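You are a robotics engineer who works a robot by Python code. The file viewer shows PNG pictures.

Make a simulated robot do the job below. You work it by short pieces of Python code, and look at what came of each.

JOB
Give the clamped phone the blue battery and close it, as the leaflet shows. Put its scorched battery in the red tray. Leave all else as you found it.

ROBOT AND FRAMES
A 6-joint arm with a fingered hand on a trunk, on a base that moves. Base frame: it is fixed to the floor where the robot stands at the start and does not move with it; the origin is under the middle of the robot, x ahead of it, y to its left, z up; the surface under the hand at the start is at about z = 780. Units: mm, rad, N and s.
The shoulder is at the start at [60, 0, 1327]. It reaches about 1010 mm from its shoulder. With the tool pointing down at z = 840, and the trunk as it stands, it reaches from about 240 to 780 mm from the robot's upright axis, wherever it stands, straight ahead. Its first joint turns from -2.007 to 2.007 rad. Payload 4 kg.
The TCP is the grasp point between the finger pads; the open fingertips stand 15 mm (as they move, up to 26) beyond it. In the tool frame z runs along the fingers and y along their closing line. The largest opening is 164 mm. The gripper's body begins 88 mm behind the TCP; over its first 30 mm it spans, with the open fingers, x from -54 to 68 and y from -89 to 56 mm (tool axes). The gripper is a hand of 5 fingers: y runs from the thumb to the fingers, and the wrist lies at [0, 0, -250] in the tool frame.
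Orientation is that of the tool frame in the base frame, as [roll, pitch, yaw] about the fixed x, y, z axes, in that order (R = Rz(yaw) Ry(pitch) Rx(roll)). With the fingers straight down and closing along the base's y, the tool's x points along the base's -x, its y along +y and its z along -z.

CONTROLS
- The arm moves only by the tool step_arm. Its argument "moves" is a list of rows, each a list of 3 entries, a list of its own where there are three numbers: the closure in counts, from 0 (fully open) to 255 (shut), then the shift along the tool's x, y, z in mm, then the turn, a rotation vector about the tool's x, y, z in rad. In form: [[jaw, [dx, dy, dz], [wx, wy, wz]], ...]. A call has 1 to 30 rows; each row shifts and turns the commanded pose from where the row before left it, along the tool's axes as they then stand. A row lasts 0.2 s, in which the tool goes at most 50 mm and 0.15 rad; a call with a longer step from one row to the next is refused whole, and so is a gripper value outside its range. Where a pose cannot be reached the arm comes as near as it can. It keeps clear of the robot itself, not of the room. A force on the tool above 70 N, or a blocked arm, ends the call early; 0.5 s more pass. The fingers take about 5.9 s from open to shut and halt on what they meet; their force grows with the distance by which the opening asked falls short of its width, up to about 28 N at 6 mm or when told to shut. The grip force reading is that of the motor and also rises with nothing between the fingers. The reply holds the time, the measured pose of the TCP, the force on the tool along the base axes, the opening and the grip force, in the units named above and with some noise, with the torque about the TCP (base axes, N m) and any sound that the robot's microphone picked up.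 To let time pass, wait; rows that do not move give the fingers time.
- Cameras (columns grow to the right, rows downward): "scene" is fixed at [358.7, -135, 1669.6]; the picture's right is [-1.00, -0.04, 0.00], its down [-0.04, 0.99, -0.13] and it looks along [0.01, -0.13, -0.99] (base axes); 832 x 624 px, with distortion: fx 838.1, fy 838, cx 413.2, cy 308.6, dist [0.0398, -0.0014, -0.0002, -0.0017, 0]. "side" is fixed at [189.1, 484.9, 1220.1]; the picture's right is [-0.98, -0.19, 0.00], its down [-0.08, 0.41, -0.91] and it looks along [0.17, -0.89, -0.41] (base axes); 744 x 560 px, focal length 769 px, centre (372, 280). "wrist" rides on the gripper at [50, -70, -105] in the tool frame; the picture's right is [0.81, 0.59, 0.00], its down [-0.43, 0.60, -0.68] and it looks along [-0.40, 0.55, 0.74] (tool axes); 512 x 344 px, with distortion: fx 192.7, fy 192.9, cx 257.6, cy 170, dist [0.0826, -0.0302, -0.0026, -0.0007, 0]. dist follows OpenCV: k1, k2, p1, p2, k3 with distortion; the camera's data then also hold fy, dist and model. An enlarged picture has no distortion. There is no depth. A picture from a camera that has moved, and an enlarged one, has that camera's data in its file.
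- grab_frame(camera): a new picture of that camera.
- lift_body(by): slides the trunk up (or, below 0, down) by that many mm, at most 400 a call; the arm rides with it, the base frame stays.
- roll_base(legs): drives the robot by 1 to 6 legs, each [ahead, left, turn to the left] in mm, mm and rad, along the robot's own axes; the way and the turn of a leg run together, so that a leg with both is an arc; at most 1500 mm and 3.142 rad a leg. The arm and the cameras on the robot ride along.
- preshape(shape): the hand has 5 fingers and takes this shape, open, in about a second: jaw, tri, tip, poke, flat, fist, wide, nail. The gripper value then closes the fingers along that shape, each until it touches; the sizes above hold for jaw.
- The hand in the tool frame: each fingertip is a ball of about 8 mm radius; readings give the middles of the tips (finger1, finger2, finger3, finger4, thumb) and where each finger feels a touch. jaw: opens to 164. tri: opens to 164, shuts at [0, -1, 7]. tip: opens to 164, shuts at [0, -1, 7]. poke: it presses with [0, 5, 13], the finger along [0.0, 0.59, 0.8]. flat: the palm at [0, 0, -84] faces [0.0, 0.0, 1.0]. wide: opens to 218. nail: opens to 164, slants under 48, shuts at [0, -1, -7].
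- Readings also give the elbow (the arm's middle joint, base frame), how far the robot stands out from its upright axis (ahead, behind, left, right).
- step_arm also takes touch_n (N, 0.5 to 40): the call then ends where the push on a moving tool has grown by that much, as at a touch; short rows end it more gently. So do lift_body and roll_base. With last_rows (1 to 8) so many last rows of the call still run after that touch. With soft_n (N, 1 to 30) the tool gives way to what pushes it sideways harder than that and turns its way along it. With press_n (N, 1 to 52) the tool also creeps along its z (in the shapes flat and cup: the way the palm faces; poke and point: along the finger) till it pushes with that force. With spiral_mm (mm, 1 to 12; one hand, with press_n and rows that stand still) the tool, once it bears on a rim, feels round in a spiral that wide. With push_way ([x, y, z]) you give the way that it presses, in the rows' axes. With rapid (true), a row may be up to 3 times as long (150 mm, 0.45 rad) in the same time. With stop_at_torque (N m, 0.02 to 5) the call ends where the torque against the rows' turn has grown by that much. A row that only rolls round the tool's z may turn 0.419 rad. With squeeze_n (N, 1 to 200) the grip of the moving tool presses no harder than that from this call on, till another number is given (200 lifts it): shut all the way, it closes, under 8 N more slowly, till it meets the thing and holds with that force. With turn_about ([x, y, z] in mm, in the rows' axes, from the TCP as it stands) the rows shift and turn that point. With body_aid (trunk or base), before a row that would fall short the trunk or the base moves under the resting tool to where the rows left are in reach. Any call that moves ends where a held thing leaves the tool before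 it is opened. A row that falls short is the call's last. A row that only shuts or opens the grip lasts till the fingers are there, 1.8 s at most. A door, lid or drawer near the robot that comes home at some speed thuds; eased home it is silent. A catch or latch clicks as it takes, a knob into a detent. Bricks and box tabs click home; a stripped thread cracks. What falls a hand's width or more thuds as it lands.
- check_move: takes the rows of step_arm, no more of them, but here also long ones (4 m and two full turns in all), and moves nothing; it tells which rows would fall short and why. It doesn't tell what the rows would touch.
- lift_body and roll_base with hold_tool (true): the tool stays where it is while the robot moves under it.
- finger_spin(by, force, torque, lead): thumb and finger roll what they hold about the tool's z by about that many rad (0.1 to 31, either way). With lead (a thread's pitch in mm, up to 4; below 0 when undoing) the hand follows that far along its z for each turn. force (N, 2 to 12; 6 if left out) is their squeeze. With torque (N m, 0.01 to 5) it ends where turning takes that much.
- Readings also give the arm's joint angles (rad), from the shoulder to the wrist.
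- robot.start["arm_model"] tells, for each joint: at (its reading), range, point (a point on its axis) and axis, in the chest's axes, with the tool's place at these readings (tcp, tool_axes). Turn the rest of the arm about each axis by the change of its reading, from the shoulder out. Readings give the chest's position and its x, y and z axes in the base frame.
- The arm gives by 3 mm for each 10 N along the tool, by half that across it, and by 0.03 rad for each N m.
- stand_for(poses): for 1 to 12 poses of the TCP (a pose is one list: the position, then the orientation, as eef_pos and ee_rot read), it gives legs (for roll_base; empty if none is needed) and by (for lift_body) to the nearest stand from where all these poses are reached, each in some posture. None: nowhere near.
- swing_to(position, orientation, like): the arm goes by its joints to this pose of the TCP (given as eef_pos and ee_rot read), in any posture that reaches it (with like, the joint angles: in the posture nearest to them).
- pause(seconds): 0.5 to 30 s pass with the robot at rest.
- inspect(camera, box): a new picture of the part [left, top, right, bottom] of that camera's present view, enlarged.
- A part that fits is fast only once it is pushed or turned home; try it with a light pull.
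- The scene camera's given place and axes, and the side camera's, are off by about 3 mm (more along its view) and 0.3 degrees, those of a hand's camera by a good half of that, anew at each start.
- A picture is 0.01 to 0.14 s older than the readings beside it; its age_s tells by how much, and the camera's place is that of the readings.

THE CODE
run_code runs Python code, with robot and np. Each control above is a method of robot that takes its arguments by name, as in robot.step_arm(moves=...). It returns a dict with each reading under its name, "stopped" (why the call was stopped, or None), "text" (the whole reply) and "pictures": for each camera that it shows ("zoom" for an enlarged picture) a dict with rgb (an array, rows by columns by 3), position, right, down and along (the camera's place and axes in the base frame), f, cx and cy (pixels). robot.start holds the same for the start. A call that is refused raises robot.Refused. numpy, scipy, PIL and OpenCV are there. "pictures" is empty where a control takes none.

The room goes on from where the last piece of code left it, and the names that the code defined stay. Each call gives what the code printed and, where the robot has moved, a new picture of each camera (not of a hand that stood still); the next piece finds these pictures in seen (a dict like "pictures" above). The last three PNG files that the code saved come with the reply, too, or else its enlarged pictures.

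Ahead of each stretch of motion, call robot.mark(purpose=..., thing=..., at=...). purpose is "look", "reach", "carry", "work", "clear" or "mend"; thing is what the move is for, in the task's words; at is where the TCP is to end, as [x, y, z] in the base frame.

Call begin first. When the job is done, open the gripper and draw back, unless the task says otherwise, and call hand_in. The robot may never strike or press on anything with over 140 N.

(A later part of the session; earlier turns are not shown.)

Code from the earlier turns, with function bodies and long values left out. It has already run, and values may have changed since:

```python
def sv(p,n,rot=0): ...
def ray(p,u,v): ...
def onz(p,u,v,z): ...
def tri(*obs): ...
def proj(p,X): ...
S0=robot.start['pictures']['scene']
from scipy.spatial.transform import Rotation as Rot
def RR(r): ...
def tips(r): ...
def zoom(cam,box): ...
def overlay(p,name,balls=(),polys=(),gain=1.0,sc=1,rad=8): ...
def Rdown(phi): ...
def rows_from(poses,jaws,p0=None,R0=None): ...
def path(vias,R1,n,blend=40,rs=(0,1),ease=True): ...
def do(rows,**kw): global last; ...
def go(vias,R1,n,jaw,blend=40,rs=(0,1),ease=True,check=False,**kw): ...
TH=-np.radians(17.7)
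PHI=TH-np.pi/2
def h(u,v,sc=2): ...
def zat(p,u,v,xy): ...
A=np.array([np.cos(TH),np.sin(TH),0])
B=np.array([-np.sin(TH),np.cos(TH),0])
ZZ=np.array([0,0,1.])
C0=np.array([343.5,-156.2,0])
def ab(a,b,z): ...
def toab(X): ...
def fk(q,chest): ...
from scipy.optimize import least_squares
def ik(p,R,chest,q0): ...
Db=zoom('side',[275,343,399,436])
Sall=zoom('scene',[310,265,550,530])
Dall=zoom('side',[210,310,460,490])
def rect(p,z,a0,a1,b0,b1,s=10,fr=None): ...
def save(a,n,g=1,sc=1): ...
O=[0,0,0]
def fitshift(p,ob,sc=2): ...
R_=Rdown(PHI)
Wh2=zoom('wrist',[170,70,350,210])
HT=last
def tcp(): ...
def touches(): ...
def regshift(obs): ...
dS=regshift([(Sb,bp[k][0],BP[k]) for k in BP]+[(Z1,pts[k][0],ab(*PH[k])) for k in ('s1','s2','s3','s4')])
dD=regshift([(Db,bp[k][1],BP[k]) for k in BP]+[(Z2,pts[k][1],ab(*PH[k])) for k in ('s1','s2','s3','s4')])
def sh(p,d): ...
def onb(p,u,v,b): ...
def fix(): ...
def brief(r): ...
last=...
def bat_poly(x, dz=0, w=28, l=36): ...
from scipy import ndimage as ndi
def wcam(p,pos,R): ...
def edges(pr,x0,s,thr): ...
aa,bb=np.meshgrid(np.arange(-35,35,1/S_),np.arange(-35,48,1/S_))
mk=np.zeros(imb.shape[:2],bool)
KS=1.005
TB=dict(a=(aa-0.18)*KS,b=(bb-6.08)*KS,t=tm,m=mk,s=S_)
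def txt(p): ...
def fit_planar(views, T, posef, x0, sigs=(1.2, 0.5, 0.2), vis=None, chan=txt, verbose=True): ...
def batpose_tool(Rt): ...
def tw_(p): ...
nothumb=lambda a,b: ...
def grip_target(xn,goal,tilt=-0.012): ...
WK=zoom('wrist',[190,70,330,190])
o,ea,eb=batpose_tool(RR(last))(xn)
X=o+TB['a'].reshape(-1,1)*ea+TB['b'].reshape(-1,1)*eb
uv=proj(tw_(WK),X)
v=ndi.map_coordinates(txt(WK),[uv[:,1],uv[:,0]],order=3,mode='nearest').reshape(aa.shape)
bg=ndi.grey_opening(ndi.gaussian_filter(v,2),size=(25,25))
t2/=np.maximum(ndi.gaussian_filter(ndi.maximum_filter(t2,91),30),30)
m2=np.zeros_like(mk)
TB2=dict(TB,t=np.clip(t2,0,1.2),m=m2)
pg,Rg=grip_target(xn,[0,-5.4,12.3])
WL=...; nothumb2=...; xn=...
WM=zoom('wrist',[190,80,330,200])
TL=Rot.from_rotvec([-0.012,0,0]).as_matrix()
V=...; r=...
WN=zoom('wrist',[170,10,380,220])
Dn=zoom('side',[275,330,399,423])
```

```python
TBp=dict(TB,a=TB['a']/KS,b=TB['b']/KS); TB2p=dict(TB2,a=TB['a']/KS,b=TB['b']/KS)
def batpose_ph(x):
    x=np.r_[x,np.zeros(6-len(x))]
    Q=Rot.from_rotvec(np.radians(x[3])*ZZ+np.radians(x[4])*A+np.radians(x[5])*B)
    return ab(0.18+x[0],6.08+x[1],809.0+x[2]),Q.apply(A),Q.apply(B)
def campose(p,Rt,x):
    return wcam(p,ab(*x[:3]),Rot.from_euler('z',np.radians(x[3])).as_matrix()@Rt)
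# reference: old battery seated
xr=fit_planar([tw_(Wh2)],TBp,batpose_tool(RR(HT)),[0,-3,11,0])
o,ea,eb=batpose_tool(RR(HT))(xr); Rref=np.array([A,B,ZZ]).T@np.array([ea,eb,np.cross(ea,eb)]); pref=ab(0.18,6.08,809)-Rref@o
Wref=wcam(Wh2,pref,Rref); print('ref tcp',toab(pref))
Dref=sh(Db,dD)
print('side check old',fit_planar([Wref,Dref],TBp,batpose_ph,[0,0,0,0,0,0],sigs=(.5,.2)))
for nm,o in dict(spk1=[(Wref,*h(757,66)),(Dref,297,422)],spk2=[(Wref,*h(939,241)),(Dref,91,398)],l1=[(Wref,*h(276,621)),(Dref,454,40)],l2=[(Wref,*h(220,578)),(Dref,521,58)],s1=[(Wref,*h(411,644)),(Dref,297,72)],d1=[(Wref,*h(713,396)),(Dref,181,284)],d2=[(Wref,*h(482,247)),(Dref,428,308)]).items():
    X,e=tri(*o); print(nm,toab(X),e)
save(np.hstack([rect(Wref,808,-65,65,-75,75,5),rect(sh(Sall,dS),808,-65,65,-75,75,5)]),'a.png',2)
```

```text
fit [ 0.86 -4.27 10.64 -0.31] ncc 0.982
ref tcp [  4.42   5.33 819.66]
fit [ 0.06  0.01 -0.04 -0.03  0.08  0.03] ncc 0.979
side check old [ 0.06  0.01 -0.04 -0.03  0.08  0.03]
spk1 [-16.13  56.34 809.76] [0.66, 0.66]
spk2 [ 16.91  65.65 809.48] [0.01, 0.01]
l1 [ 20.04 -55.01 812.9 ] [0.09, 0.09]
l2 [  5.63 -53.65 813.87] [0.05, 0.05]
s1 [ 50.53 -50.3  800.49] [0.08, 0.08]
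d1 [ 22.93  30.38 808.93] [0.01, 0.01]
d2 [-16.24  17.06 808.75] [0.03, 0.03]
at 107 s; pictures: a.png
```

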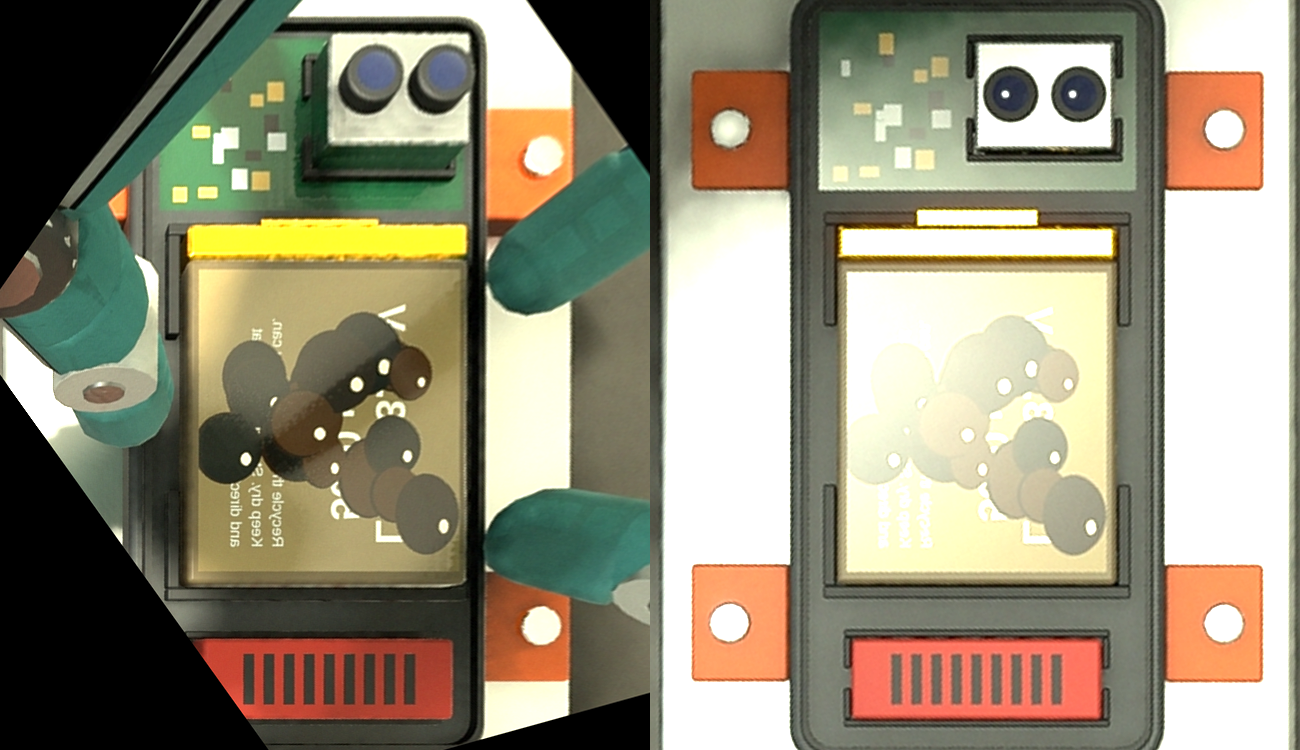

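```python
def patch(p,z,a0,a1,b0,b1,ch,s=5,mask=None):
    a_,b_=np.meshgrid(np.arange(a0,a1,1/s),np.arange(b0,b1,1/s)); X=C0+a_.reshape(-1,1)*A+b_.reshape(-1,1)*B+z*ZZ
    uv=proj(p,X); v=ndi.map_coordinates(p['rgb'][...,ch].astype(float),[uv[:,1],uv[:,0]],order=1,mode='nearest').reshape(a_.shape)
    return dict(X=X,v=v,ch=ch,s=s)
def nz(v): v=v.ravel()-v.mean(); return v/np.linalg.norm(v)
def pscore(P,p,sg):
    uv=proj(p,P['X']); v=ndi.map_coordinates(p['rgb'][...,P['ch']].astype(np.float32),[uv[:,1],uv[:,0]],order=1,mode='nearest').reshape(P['v'].shape).astype(float)
    bp_=lambda im: ndi.gaussian_filter(im,sg*P['s'])-ndi.gaussian_filter(im,max(3*sg,1.5)*P['s'])
    return nz(bp_(v))-nz(bp_(P['v']))
Sar=sh(Sall,dS)
spec=dict(spk=(-18,19,54.5,67.5,0),lens=(1.5,25.5,-61,-50,2),s4=(44,56,44,56,2),s1=(44,56,-56,-44,2),pcb=(-28,-3,-58,-38,0))
ZP={}
for k,(a0,a1,b0,b1,ch) in spec.items():
    zs=np.arange(798,816,.1); e=[np.sum(pscore(patch(Wref,z,a0,a1,b0,b1,ch),sh(Dall,dD) if k=='lens' else Sar,.4)**2) for z in zs]; ZP[k]=zs[np.argmin(e)]; print(k,ZP[k],1-min(e)/2)
PP={k:patch(Wref,ZP[k],*spec[k]) for k in spec}
PP['s3']=patch(Sar,ZP['s4'],-56,-44,44,56,2)
def regwrist(p,keys,x0=None):
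    Rt=RR(last); x=np.r_[toab(last['eef_pos'])+[1,1,2],0] if x0 is None else np.array(x0,float)
    for sg in (2.0,1.0,0.4):
        ks=[k for k in keys if not(sg>1.5 and k=='spk')]
        f=lambda x: np.concatenate([pscore(PP[k],campose(p,Rt,x),sg) for k in ks])
        r_=least_squares(f,x,jac=lambda x:np.array([(f(x+.03*e)-f(x-.03*e))/.06 for e in np.eye(4)]).T,max_nfev=25); x=r_.x
    print('tcp in phone frame',x,{k:round(1-np.sum(pscore(PP[k],campose(p,Rt,x),.4)**2)/2,2) for k in keys})
    return x
xc=regwrist(WN,['spk','lens','s4'])
Wc=campose(WN,RR(last),xc)
visD=lambda a,b: ~((a<0)&(b<14))&~((a>0)&(b>18))
x1=fit_planar([Wc],TB2p,batpose_ph,[2,0,17,0],vis=[nothumb2])
x2=fit_planar([Wc,sh(Dn,dD)],TB2p,batpose_ph,np.r_[x1,0,0],vis=[nothumb2,visD])
def bpoly(x,dz=0):
    o,ea,eb=batpose_ph(x); o=o+dz*np.cross(ea,eb); return [o+sa*27.9*ea+sb*35.8*eb for sa,sb in ((1,1),(1,-1),(-1,-1),(-1,1))]
overlay(sh(Dn,dD),'b.png',polys=[bpoly(x2,-.2),bpoly(x2,-6.3)],gain=2.4)
```

```text
spk 808.9000000000025 0.9894284394686654
lens 809.3000000000026 0.8926288928201254
s4 800.7000000000006 0.7870787218060711
s1 800.9000000000007 0.821169318440701
pcb 802.200000000001 0.9260235567303239
tcp in phone frame [  9.21   5.79 837.99   0.  ] {'spk': np.float64(0.99), 'lens': np.float64(0.97), 's4': np.float64(0.99)}
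fit [ 1.32 -0.89 17.22  0.29] ncc 0.948
fit [ 1.73 -1.19 16.28  0.18 -0.13 -1.66] ncc 0.949
at 107 s; pictures: b.png
```

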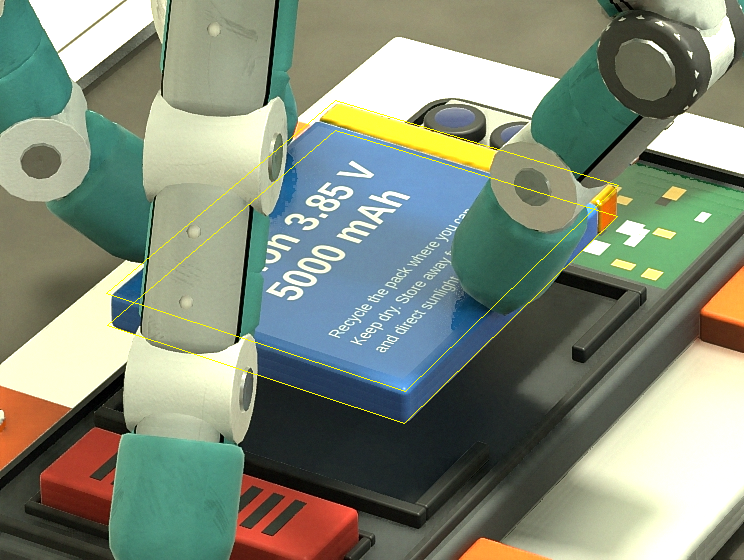

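```python
PP['lens']=patch(Wref,812.0,*spec['lens'])
def measure_bat(x0,keys=('spk','lens','s4')):
    global WN,Dn,xc,Wc
    WN=zoom('wrist',[175,45,365,210]); Dn=zoom('side',[275,340,399,433])
    xc=regwrist(WN,list(keys)); Wc=campose(WN,RR(last),xc)
    x=fit_planar([Wc,sh(Dn,dD)],TB2p,batpose_ph,x0,vis=[nothumb2,visD])
    overlay(sh(Dn,dD),'b.png',polys=[bpoly(x,-6.3)],gain=2.4,sc=2); save(WN['rgb'],'a.png',2,2)
    return x
def bat_target(x,dz,da=-0.05,db=0.0,rot=1.0):
    o,ea,eb=batpose_ph(x); Q=Rot.from_matrix(np.array([A,B,ZZ]).T@np.array([ea,eb,np.cross(ea,eb)])); Q=Rot.from_rotvec(Q.as_rotvec()*rot).as_matrix()
    t=ab(*xc[:3]); tn=ab(0.18+da,6.08+db,809+dz)+Q@(t-o)
    return np.array(last['eef_pos'])+tn-t,Q@RR(last)
x2=measure_bat(x2)
pg,Rg=bat_target(x2,4.6); print(toab(pg))
r=go([pg],Rg,6,200); fix()
x2=measure_bat([0,0,4.6,0,0,0],keys=('spk','lens','s4','s1'))
```

```text
tcp in phone frame [  9.08   5.8  837.98  -0.1 ] {'spk': np.float64(0.99), 'lens': np.float64(0.96), 's4': np.float64(0.99)}
fit [ 1.63 -1.08 16.36  0.15 -0.12 -1.65] ncc 0.957
[  7.08   6.14 824.6 ]
t: 108.4
eef_pos: [352.0, -152.2, 824.7]
ee_rot: [-3.132, 0.001, 1.255]
ft_force: [0.2, 0.7, 0.0]
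torque: [0.03, 0.0, -0.01]
gripper_width: 50.9
grip_force: 11.9
shape: tri
fingertips: [[96.7, -31.8, 1.6], [16.1, 26.9, 5.4], [-14.7, 26.3, 5.1], [-88.8, -29.4, 5.0], [0.0, -31.3, 6.4]]
touch: [-, [18.7, 22.1, 13.5], [-18.1, 22.7, 14.4], -, [0.2, -34.2, 15.1]]
joint angles: [0.918, 0.576, 0.0, 2.211, -0.014, 0.361, -0.59]
tcp ab [  6.45   6.51 824.85] cam [  6.01   6.62 824.99] raw [  6.88   6.39 824.7 ]
tcp in phone frame [  6.97   7.73 826.9    0.06] {'spk': np.float64(0.99), 'lens': np.float64(0.98), 's4': np.float64(0.99), 's1': np.float64(0.97)}
fit [-0.69  0.96  5.43 -0.31  0.05 -0.41] ncc 0.958
at 108 s; pictures: scene, wrist, side, b.png, a.png
```

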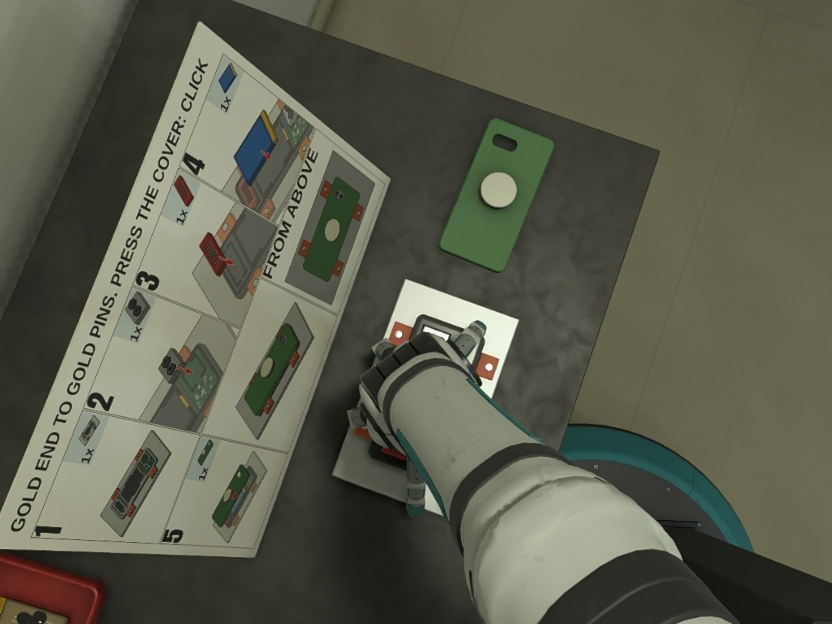

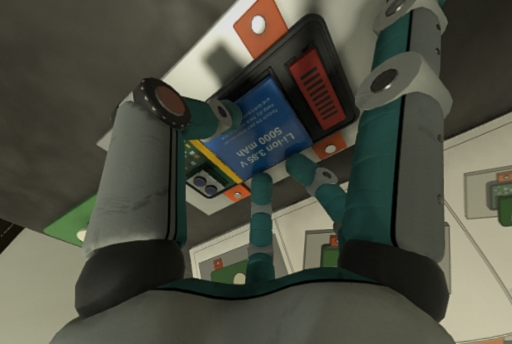

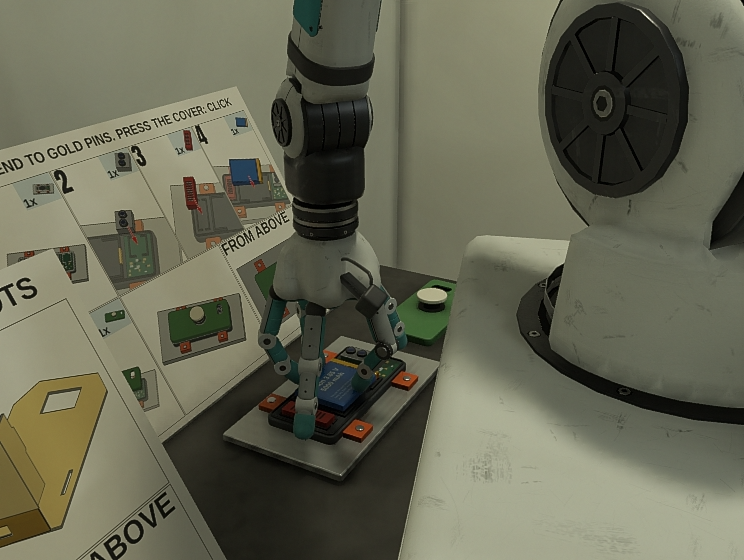

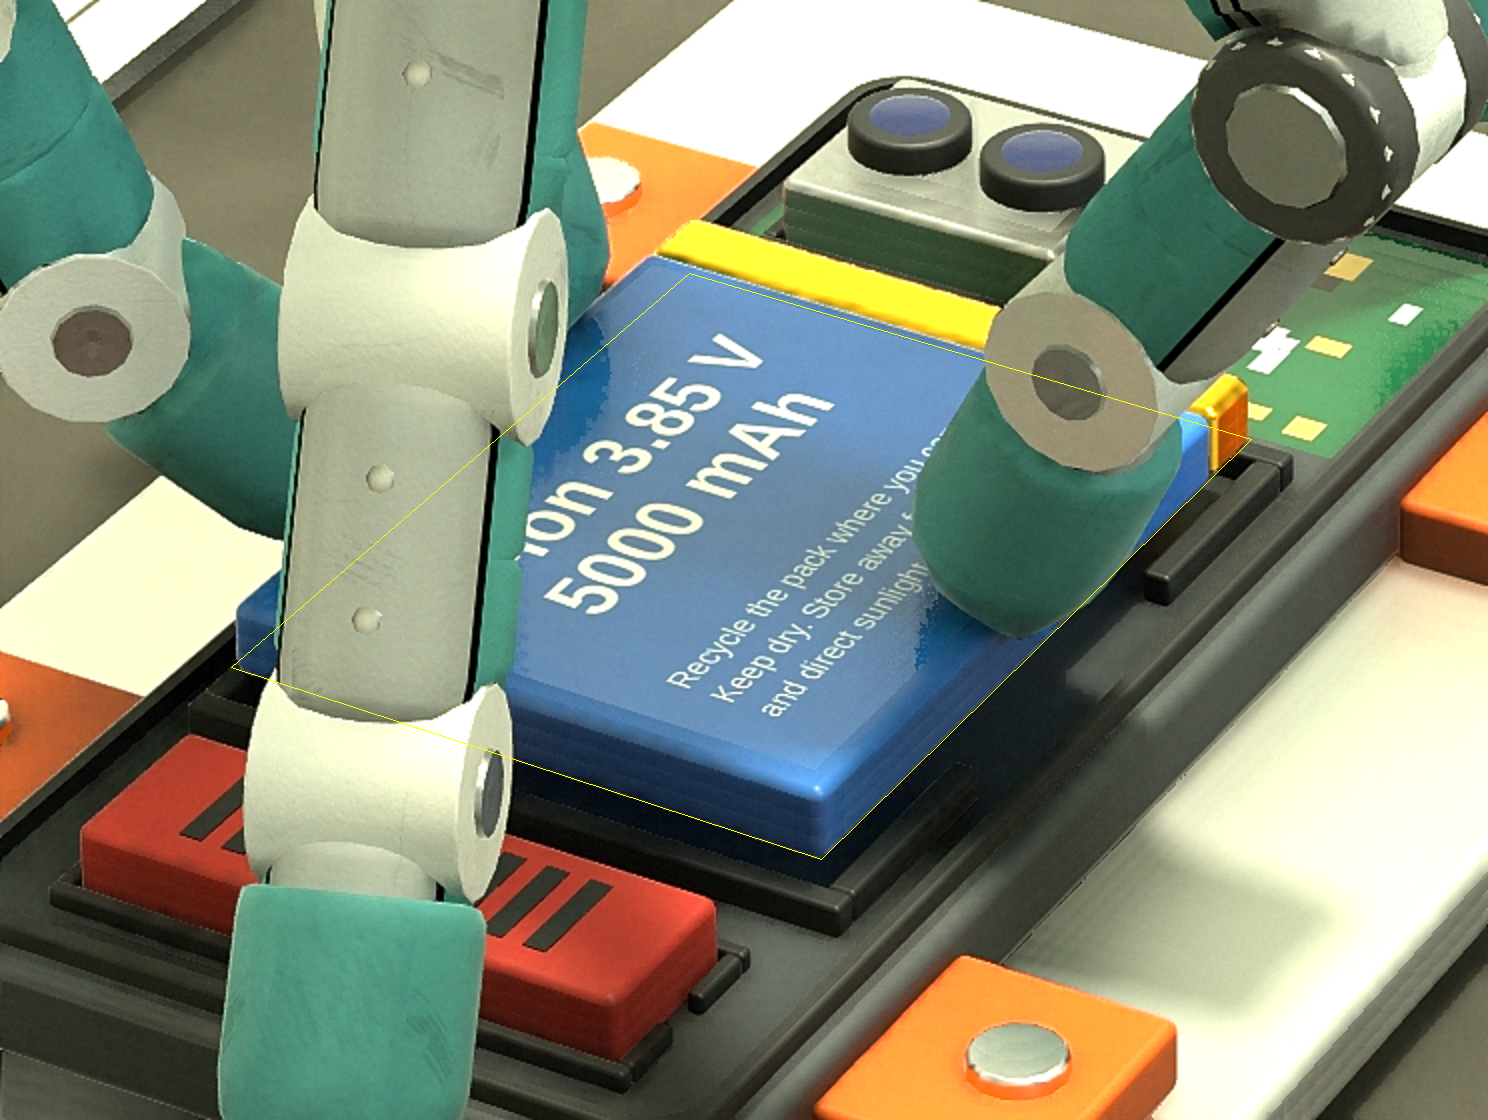

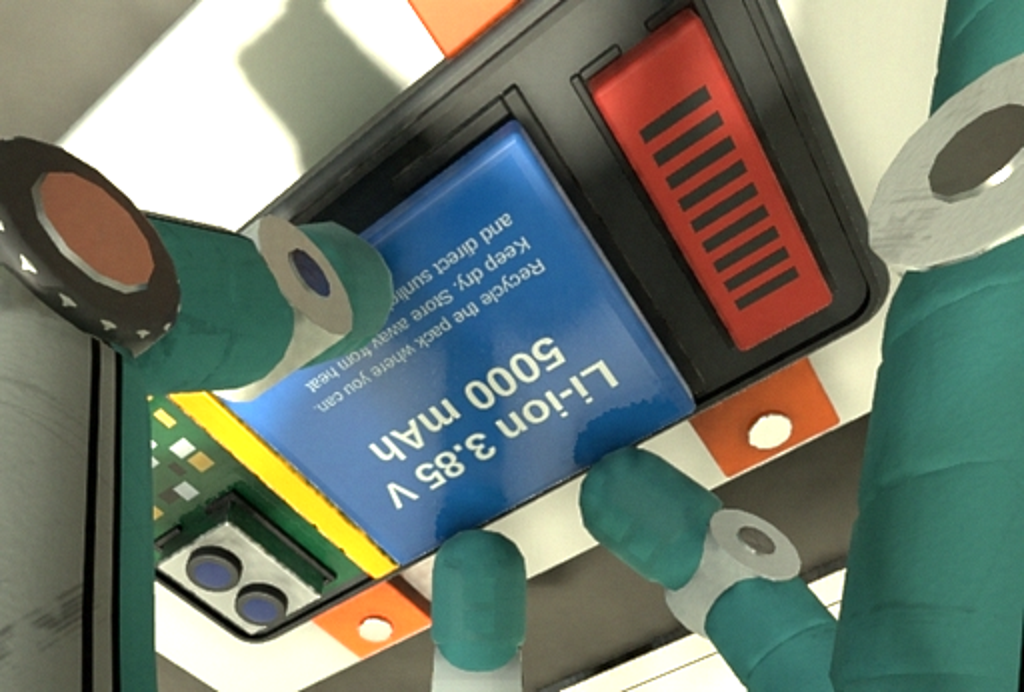

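```python
pg,Rg=bat_target(x2,3.7,da=-0.15,db=0.15,rot=0.6); print(toab(pg))
r=go([pg],Rg,3,200); fix()
x2=measure_bat([0,0,3.7,0,0,0],keys=('spk','lens','s4','s1'))
```

```text
[  7.03   5.73 823.08]
t: 109.1
eef_pos: [351.9, -152.1, 822.7]
ee_rot: [-3.124, 0.003, 1.258]
ft_force: [0.6, 0.0, -1.2]
torque: [-0.01, 0.0, 0.0]
gripper_width: 50.9
grip_force: 12.2
shape: tri
fingertips: [[98.2, -31.9, 2.0], [16.1, 26.9, 5.4], [-14.7, 26.3, 5.1], [-88.8, -29.4, 5.0], [0.0, -31.3, 6.4]]
touch: [-, [18.1, 21.8, 14.1], [-18.9, 22.5, 14.2], -, [0.0, -34.4, 14.9]]
joint angles: [0.915, 0.583, 0.0, 2.203, -0.035, 0.368, -0.565]
tcp ab [  7.07   6.29 823.27] cam [  7.37   6.12 823.85] raw [  6.76   6.46 822.7 ]
tcp in phone frame [  7.91   6.93 825.26  -0.03] {'spk': np.float64(0.99), 'lens': np.float64(0.97), 's4': np.float64(0.99), 's1': np.float64(0.96)}
fit [ 0.28 -0.    3.55 -0.26 -0.14  0.06] ncc 0.97
at 109 s; pictures: scene, wrist, side, b.png, a.png
```

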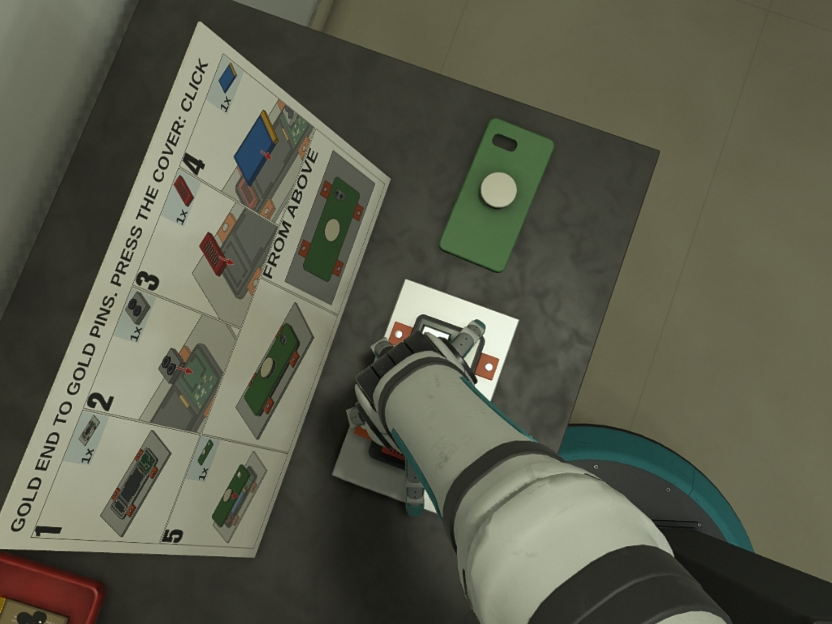

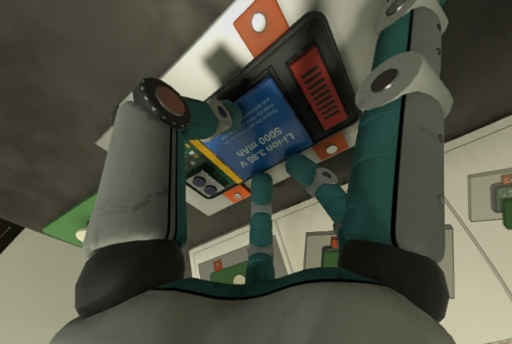

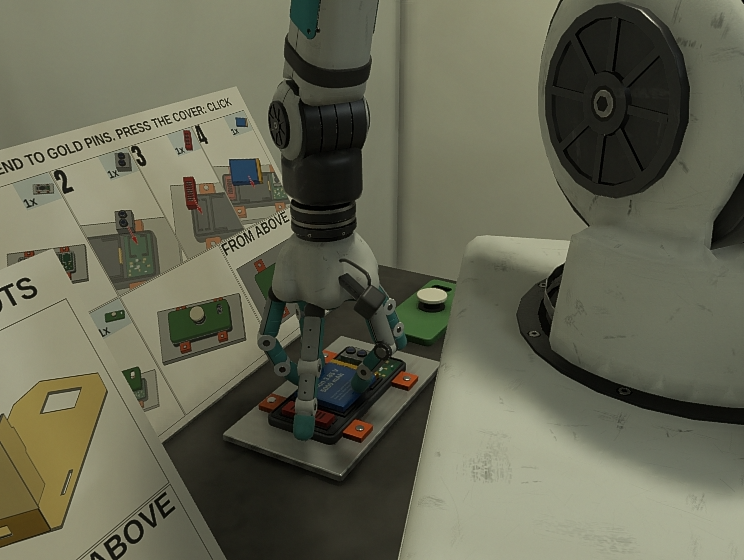

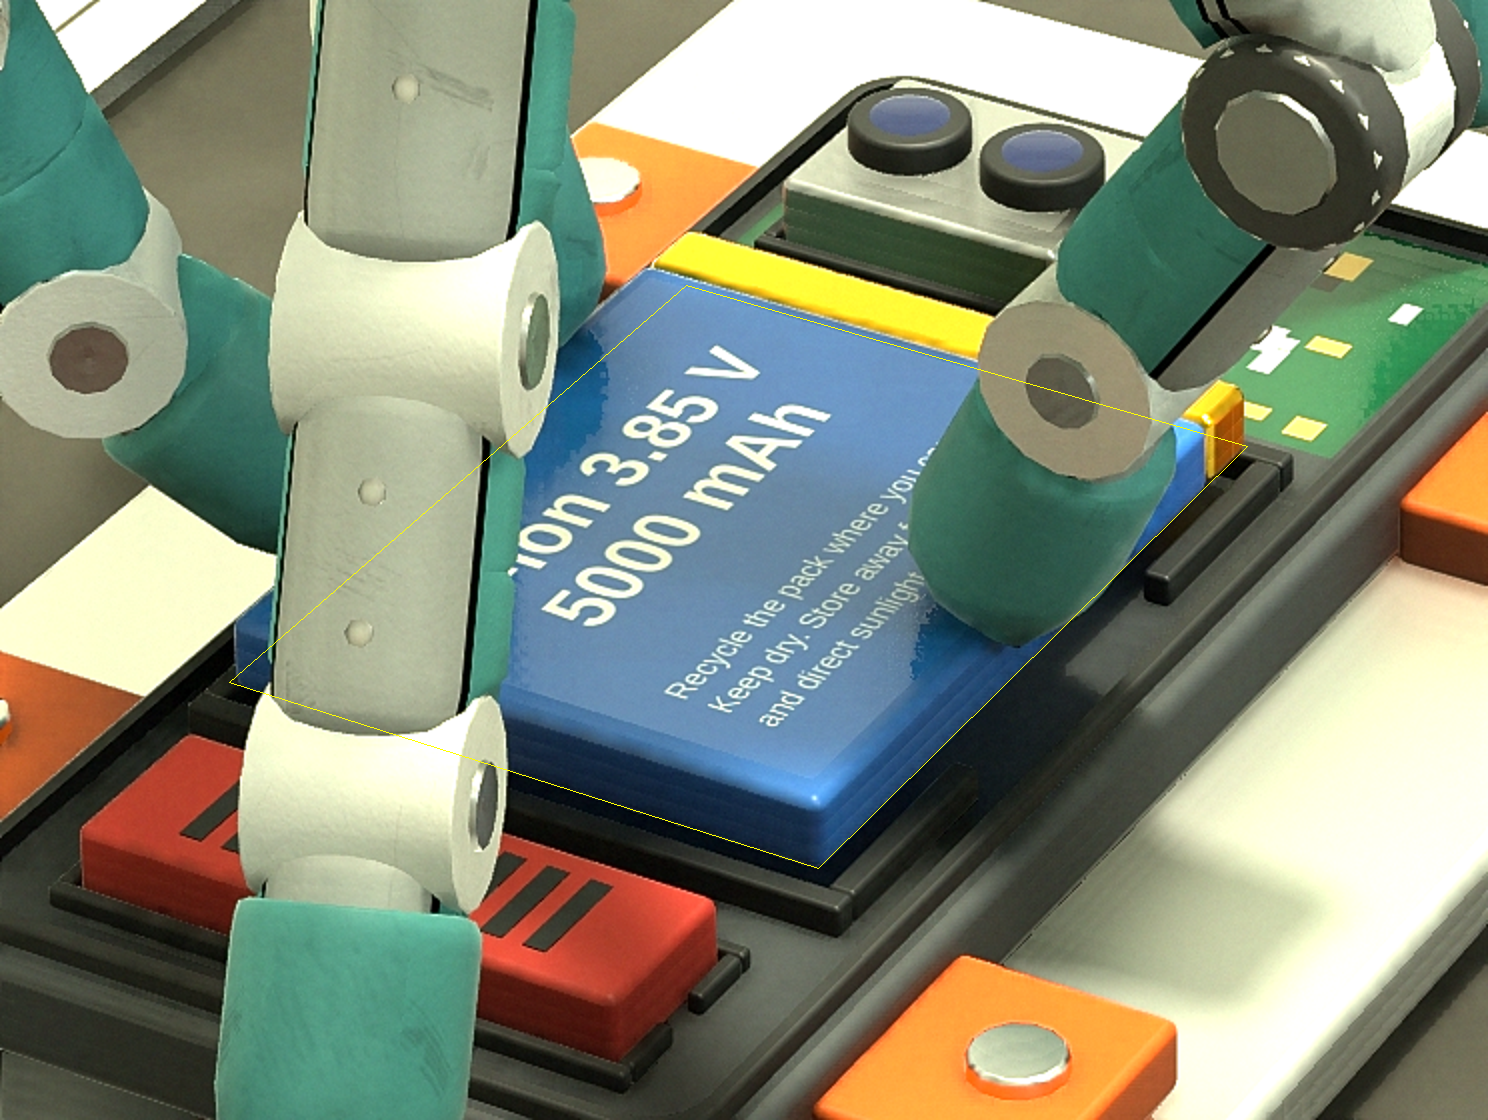

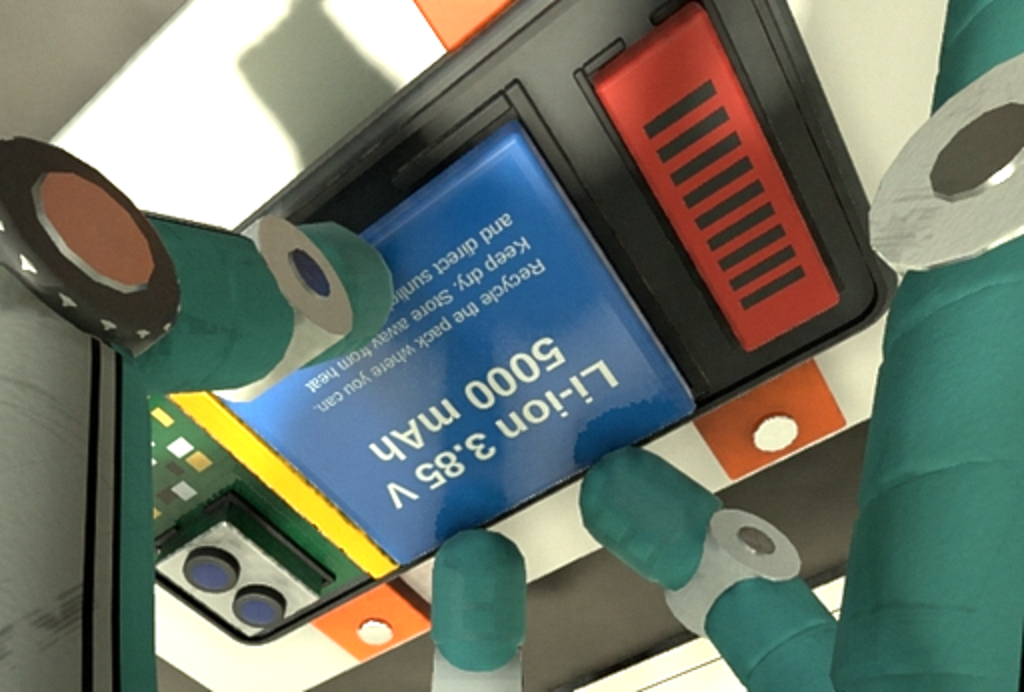

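```python
Rt=RR(last)
steps=[(-0.2,-0.5),(-0.1,-0.7),(0,-0.8),(0,-0.8),(0,-0.7),(0,-0.5),(0,-0.5)]
rows=[[200,list(map(float,Rt.T@(da*A+dz*ZZ))),[0,0,-0.001 if i<2 else 0]] for i,(da,dz) in enumerate(steps)]
r=do(rows+[[200,O,O]]*2,touch_n=4); fix()
x2=measure_bat([0,0,0.5,0,0,0],keys=('spk','lens','s4','s1'))
```

```text
t: 111.0
eef_pos: [351.4, -151.5, 820.0]
ee_rot: [-3.124, 0.002, 1.264]
ft_force: [1.3, 0.2, -0.7]
torque: [0.04, -0.05, -0.06]
gripper_width: 51.3
grip_force: 12.0
shape: tri
fingertips: [[98.7, -32.0, 0.9], [16.1, 26.9, 5.4], [-14.7, 26.3, 5.1], [-88.8, -29.4, 5.0], [0.0, -31.3, 6.4]]
touch: [-, [17.2, 22.2, 14.5], [-17.8, 21.5, 13.5], -, [-0.2, -33.4, 15.8]]
joint angles: [0.918, 0.593, 0.0, 2.199, -0.033, 0.361, -0.578]
stopped in row 7: the force on the tool changed by as much as was asked; the commanded pose now lies on the row's line, as far along as the tool got
tcp ab [  6.11   6.72 820.25] cam [  6.13   6.55 820.5 ] raw [  6.1    6.88 820.  ]
tcp in phone frame [  7.22   6.35 821.66   0.  ] {'spk': np.float64(0.99), 'lens': np.float64(0.98), 's4': np.float64(0.99), 's1': np.float64(0.97)}
fit [-0.23 -0.6  -0.07  0.05  0.11  0.23] ncc 0.957
at 111 s; pictures: scene, wrist, side, b.png, a.png
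```

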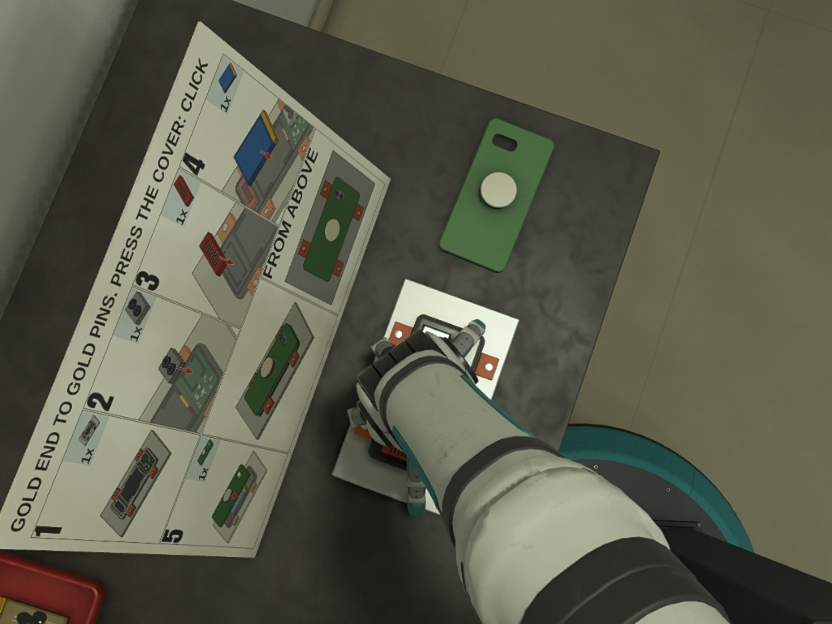

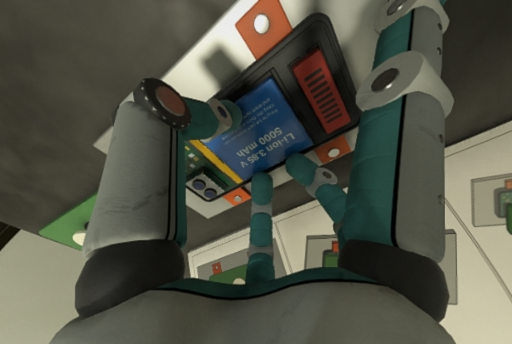

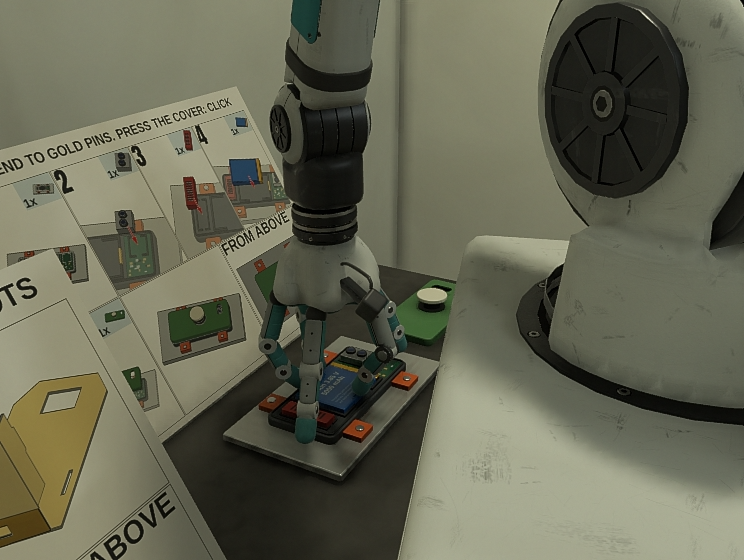

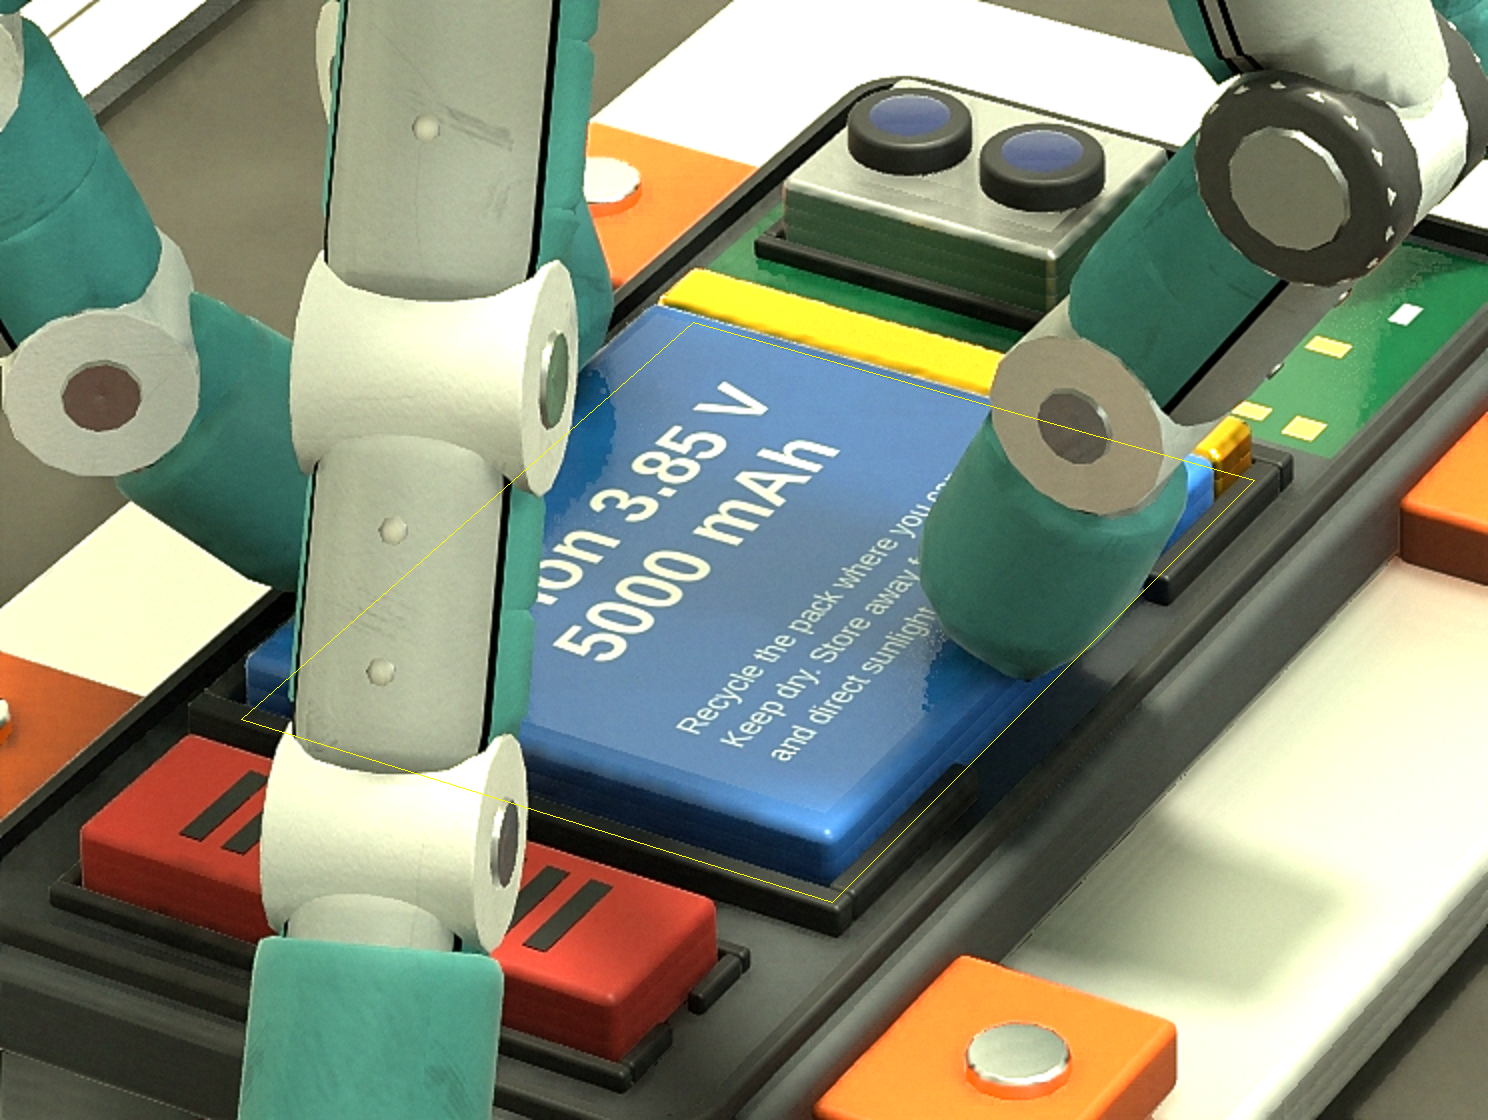

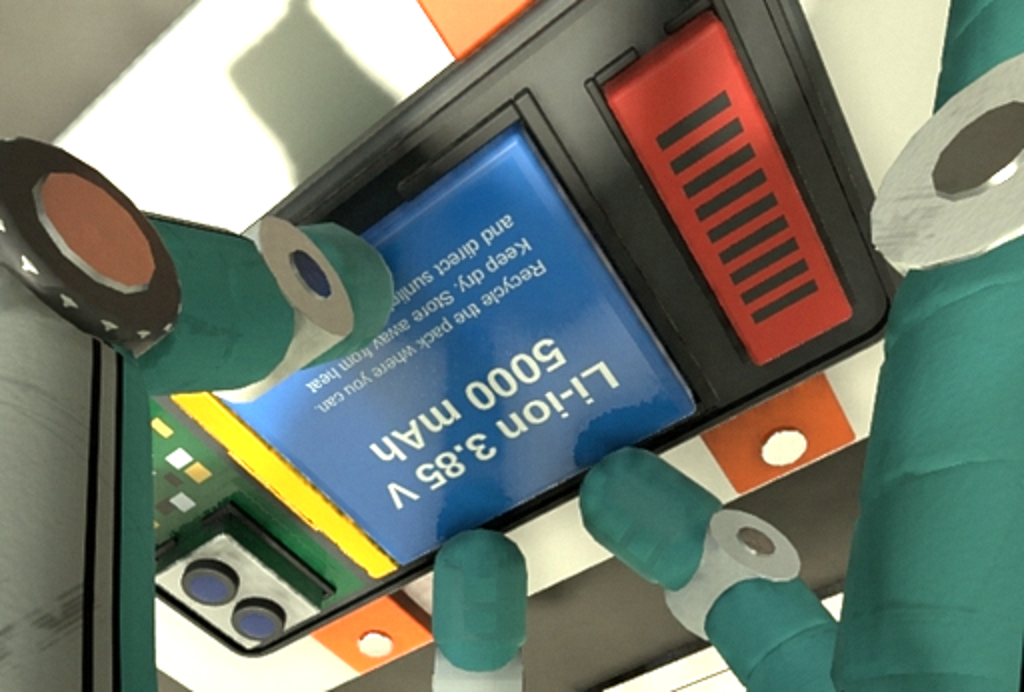

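```python
Sc=zoom('scene',[385,110,610,280]); save(Sc['rgb'],'c.png',2)
kc=toab(onz(sh(S0,dS),498.5,190,811)); print('knob',kc)
robot.mark(purpose='clear',thing="the blue battery",at=list(ab(5,-20,860)))
p=np.array(last['eef_pos'])
ps=[(p+[0,0,0.3],RR(last)),(p+[0,0,0.8],RR(last))]+path([ab(6,6,858),ab(5,-25,862)],R_,7,blend=18)
ps[2]=(p+[0,0,4],ps[2][1])
r=do([[168,O,O]]+rows_from(ps,[156,150]+[130]*7)); fix()
last=robot.preshape(shape='jaw'); brief(last); fix()
Dn=zoom('side',[275,340,399,433]); save(Dn['rgb'],'b.png',2.4)
```

```text
knob [   3.25 -227.46  811.  ]
t: 114.1
eef_pos: [339.0, -182.3, 860.2]
ee_rot: [-3.141, -0.003, 1.265]
ft_force: [-0.4, -0.8, -0.3]
torque: [-0.01, 0.03, 0.04]
gripper_width: 81.0
grip_force: 0.0
shape: tri
fingertips: [[112.2, -35.6, -10.5], [27.6, 38.9, 5.7], [-28.2, 39.8, 6.1], [-112.8, -35.8, -10.9], [-0.8, -47.9, 5.8]]
joint angles: [0.991, 0.503, 0.0, 2.178, 0.003, 0.463, -0.688]
tcp ab [  4.44 -25.83 860.55] cam [  5.22 -25.42 860.91] raw [  3.65 -26.23 860.2 ]
t: 115.0
eef_pos: [338.9, -182.2, 860.1]
ee_rot: [-3.141, -0.003, 1.265]
ft_force: [1.0, -0.2, -0.2]
torque: [0.01, -0.01, -0.03]
gripper_width: 158.9
grip_force: 0.0
shape: jaw
fingertips: [[86.8, -26.8, 6.1], [53.5, 72.2, 6.7], [-52.5, 71.9, 7.1], [-85.4, -28.7, 6.4], [0.1, -87.9, 6.6]]
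joint angles: [0.991, 0.503, 0.0, 2.178, 0.003, 0.461, -0.686]
tcp ab [  4.36 -25.75 860.4 ] cam [  5.19 -25.33 860.71] raw [  3.52 -26.17 860.1 ]
at 115 s; pictures: scene, wrist, side, c.png, b.png
```

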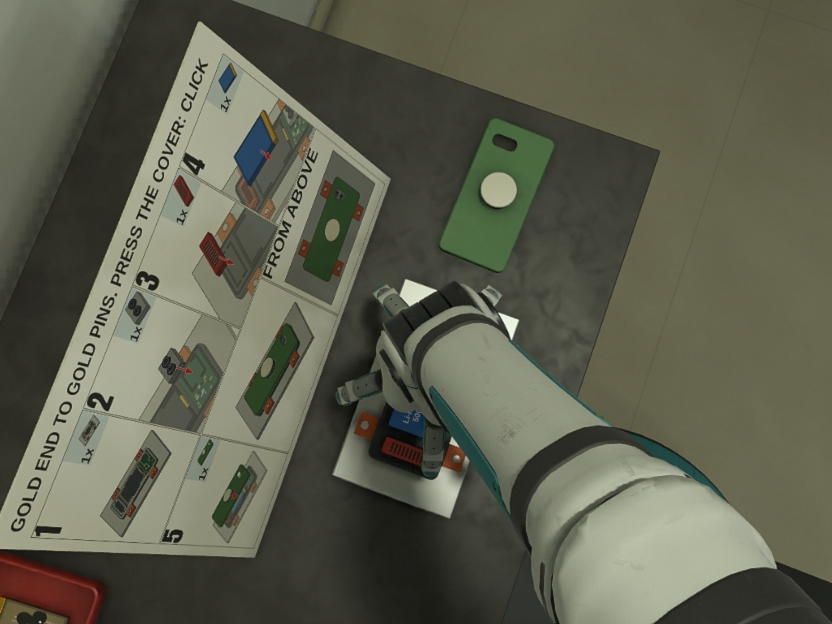

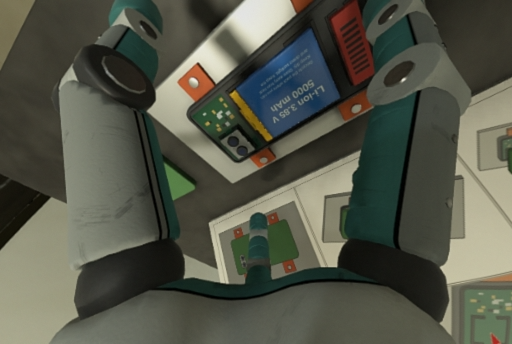

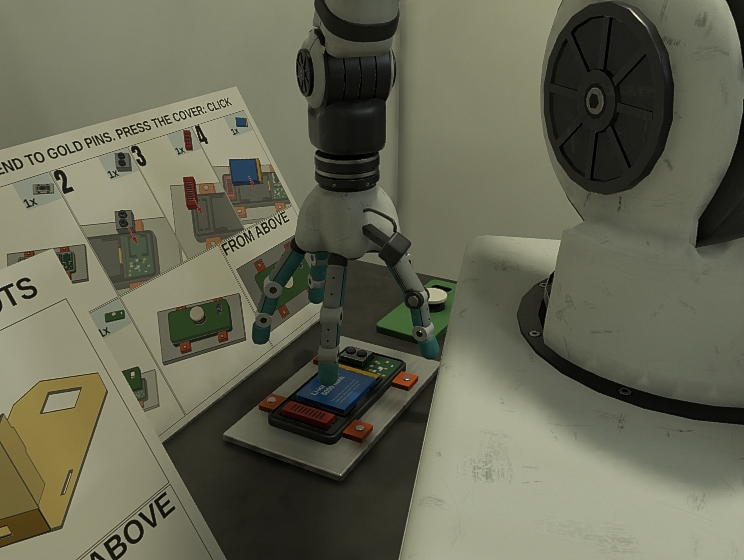

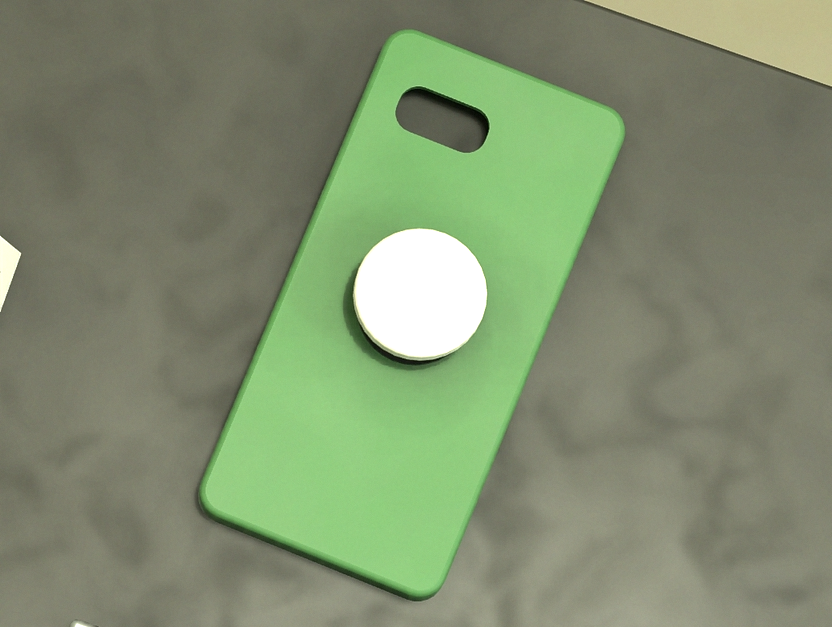

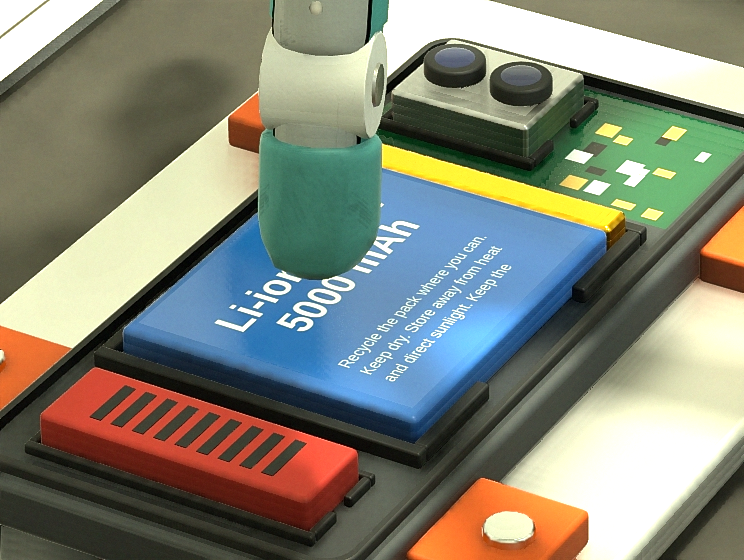

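```python
Scr=sh(Sc,dS)
e=[toab(onz(Scr,*uv,793)) for uv in [(381,53),(203,478),(622,141),(446,580)]]; print(e)
cy=np.mean([np.arctan2(-(e[1]-e[0])[0],(e[1]-e[0])[1]),np.arctan2(-(e[3]-e[2])[0],(e[3]-e[2])[1])]); print('cover yaw',np.degrees(cy))
Dc=zoom('side',[360,260,484,353])
kc=toab(onz(Scr,421,293,811.5)); print(kc)
WP=zoom('wrist',[175,0,385,190]); HP=last
Rc=Rdown(PHI+cy)
robot.mark(purpose='reach',thing="the knob of the phone's cover",at=list(ab(kc[0]-1,kc[1],806)))
r=go([ab(kc[0]-1,kc[1],862),ab(kc[0]-1,kc[1],838)],Rc,17,152,blend=24); fix()
WQ=zoom('wrist',[200,100,320,186]); save(WQ['rgb'],'a.png',2,2)
WQ2=zoom('wrist',[160,0,400,220]); HQ=last
Sq=zoom('scene',[352,345,502,458]); save(Sq['rgb'],'b.png',1.6)
Dq=zoom('side',[275,340,399,433])
fit_planar([sh(Sq,dS),sh(Dq,dD)],TB2p,batpose_ph,[0,0,0,0,0,0])
```

```text
[array([  37.89, -297.33,  793.  ]), array([  43.79, -160.17,  793.  ]), array([ -37.  , -296.36,  793.  ]), array([ -31.69, -156.07,  793.  ])]
cover yaw -2.3157649500822375
[   3.07 -227.83  811.5 ]
t: 118.9
eef_pos: [274.7, -374.0, 838.9]
ee_rot: [-3.141, 0.0, 1.219]
ft_force: [0.1, 0.4, 0.2]
torque: [0.0, 0.0, 0.01]
gripper_width: 66.2
grip_force: 0.0
shape: jaw
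fingertips: [[38.8, -12.0, 6.6], [24.5, 33.2, 5.8], [-24.0, 33.3, 6.5], [-38.3, -11.5, 5.4], [-0.5, -41.6, 7.2]]
joint angles: [1.276, 0.812, 0.0, 1.653, 0.002, 0.675, -0.922]
tcp ab [   1.26 -229.2   838.93] cam [   1.85 -230.    838.96] raw [   0.68 -228.41  838.9 ]
fit [-0.36 -0.37 -0.03 -0.02  0.16  0.03] ncc 0.968
at 119 s; pictures: scene, wrist, side, a.png, b.png
```

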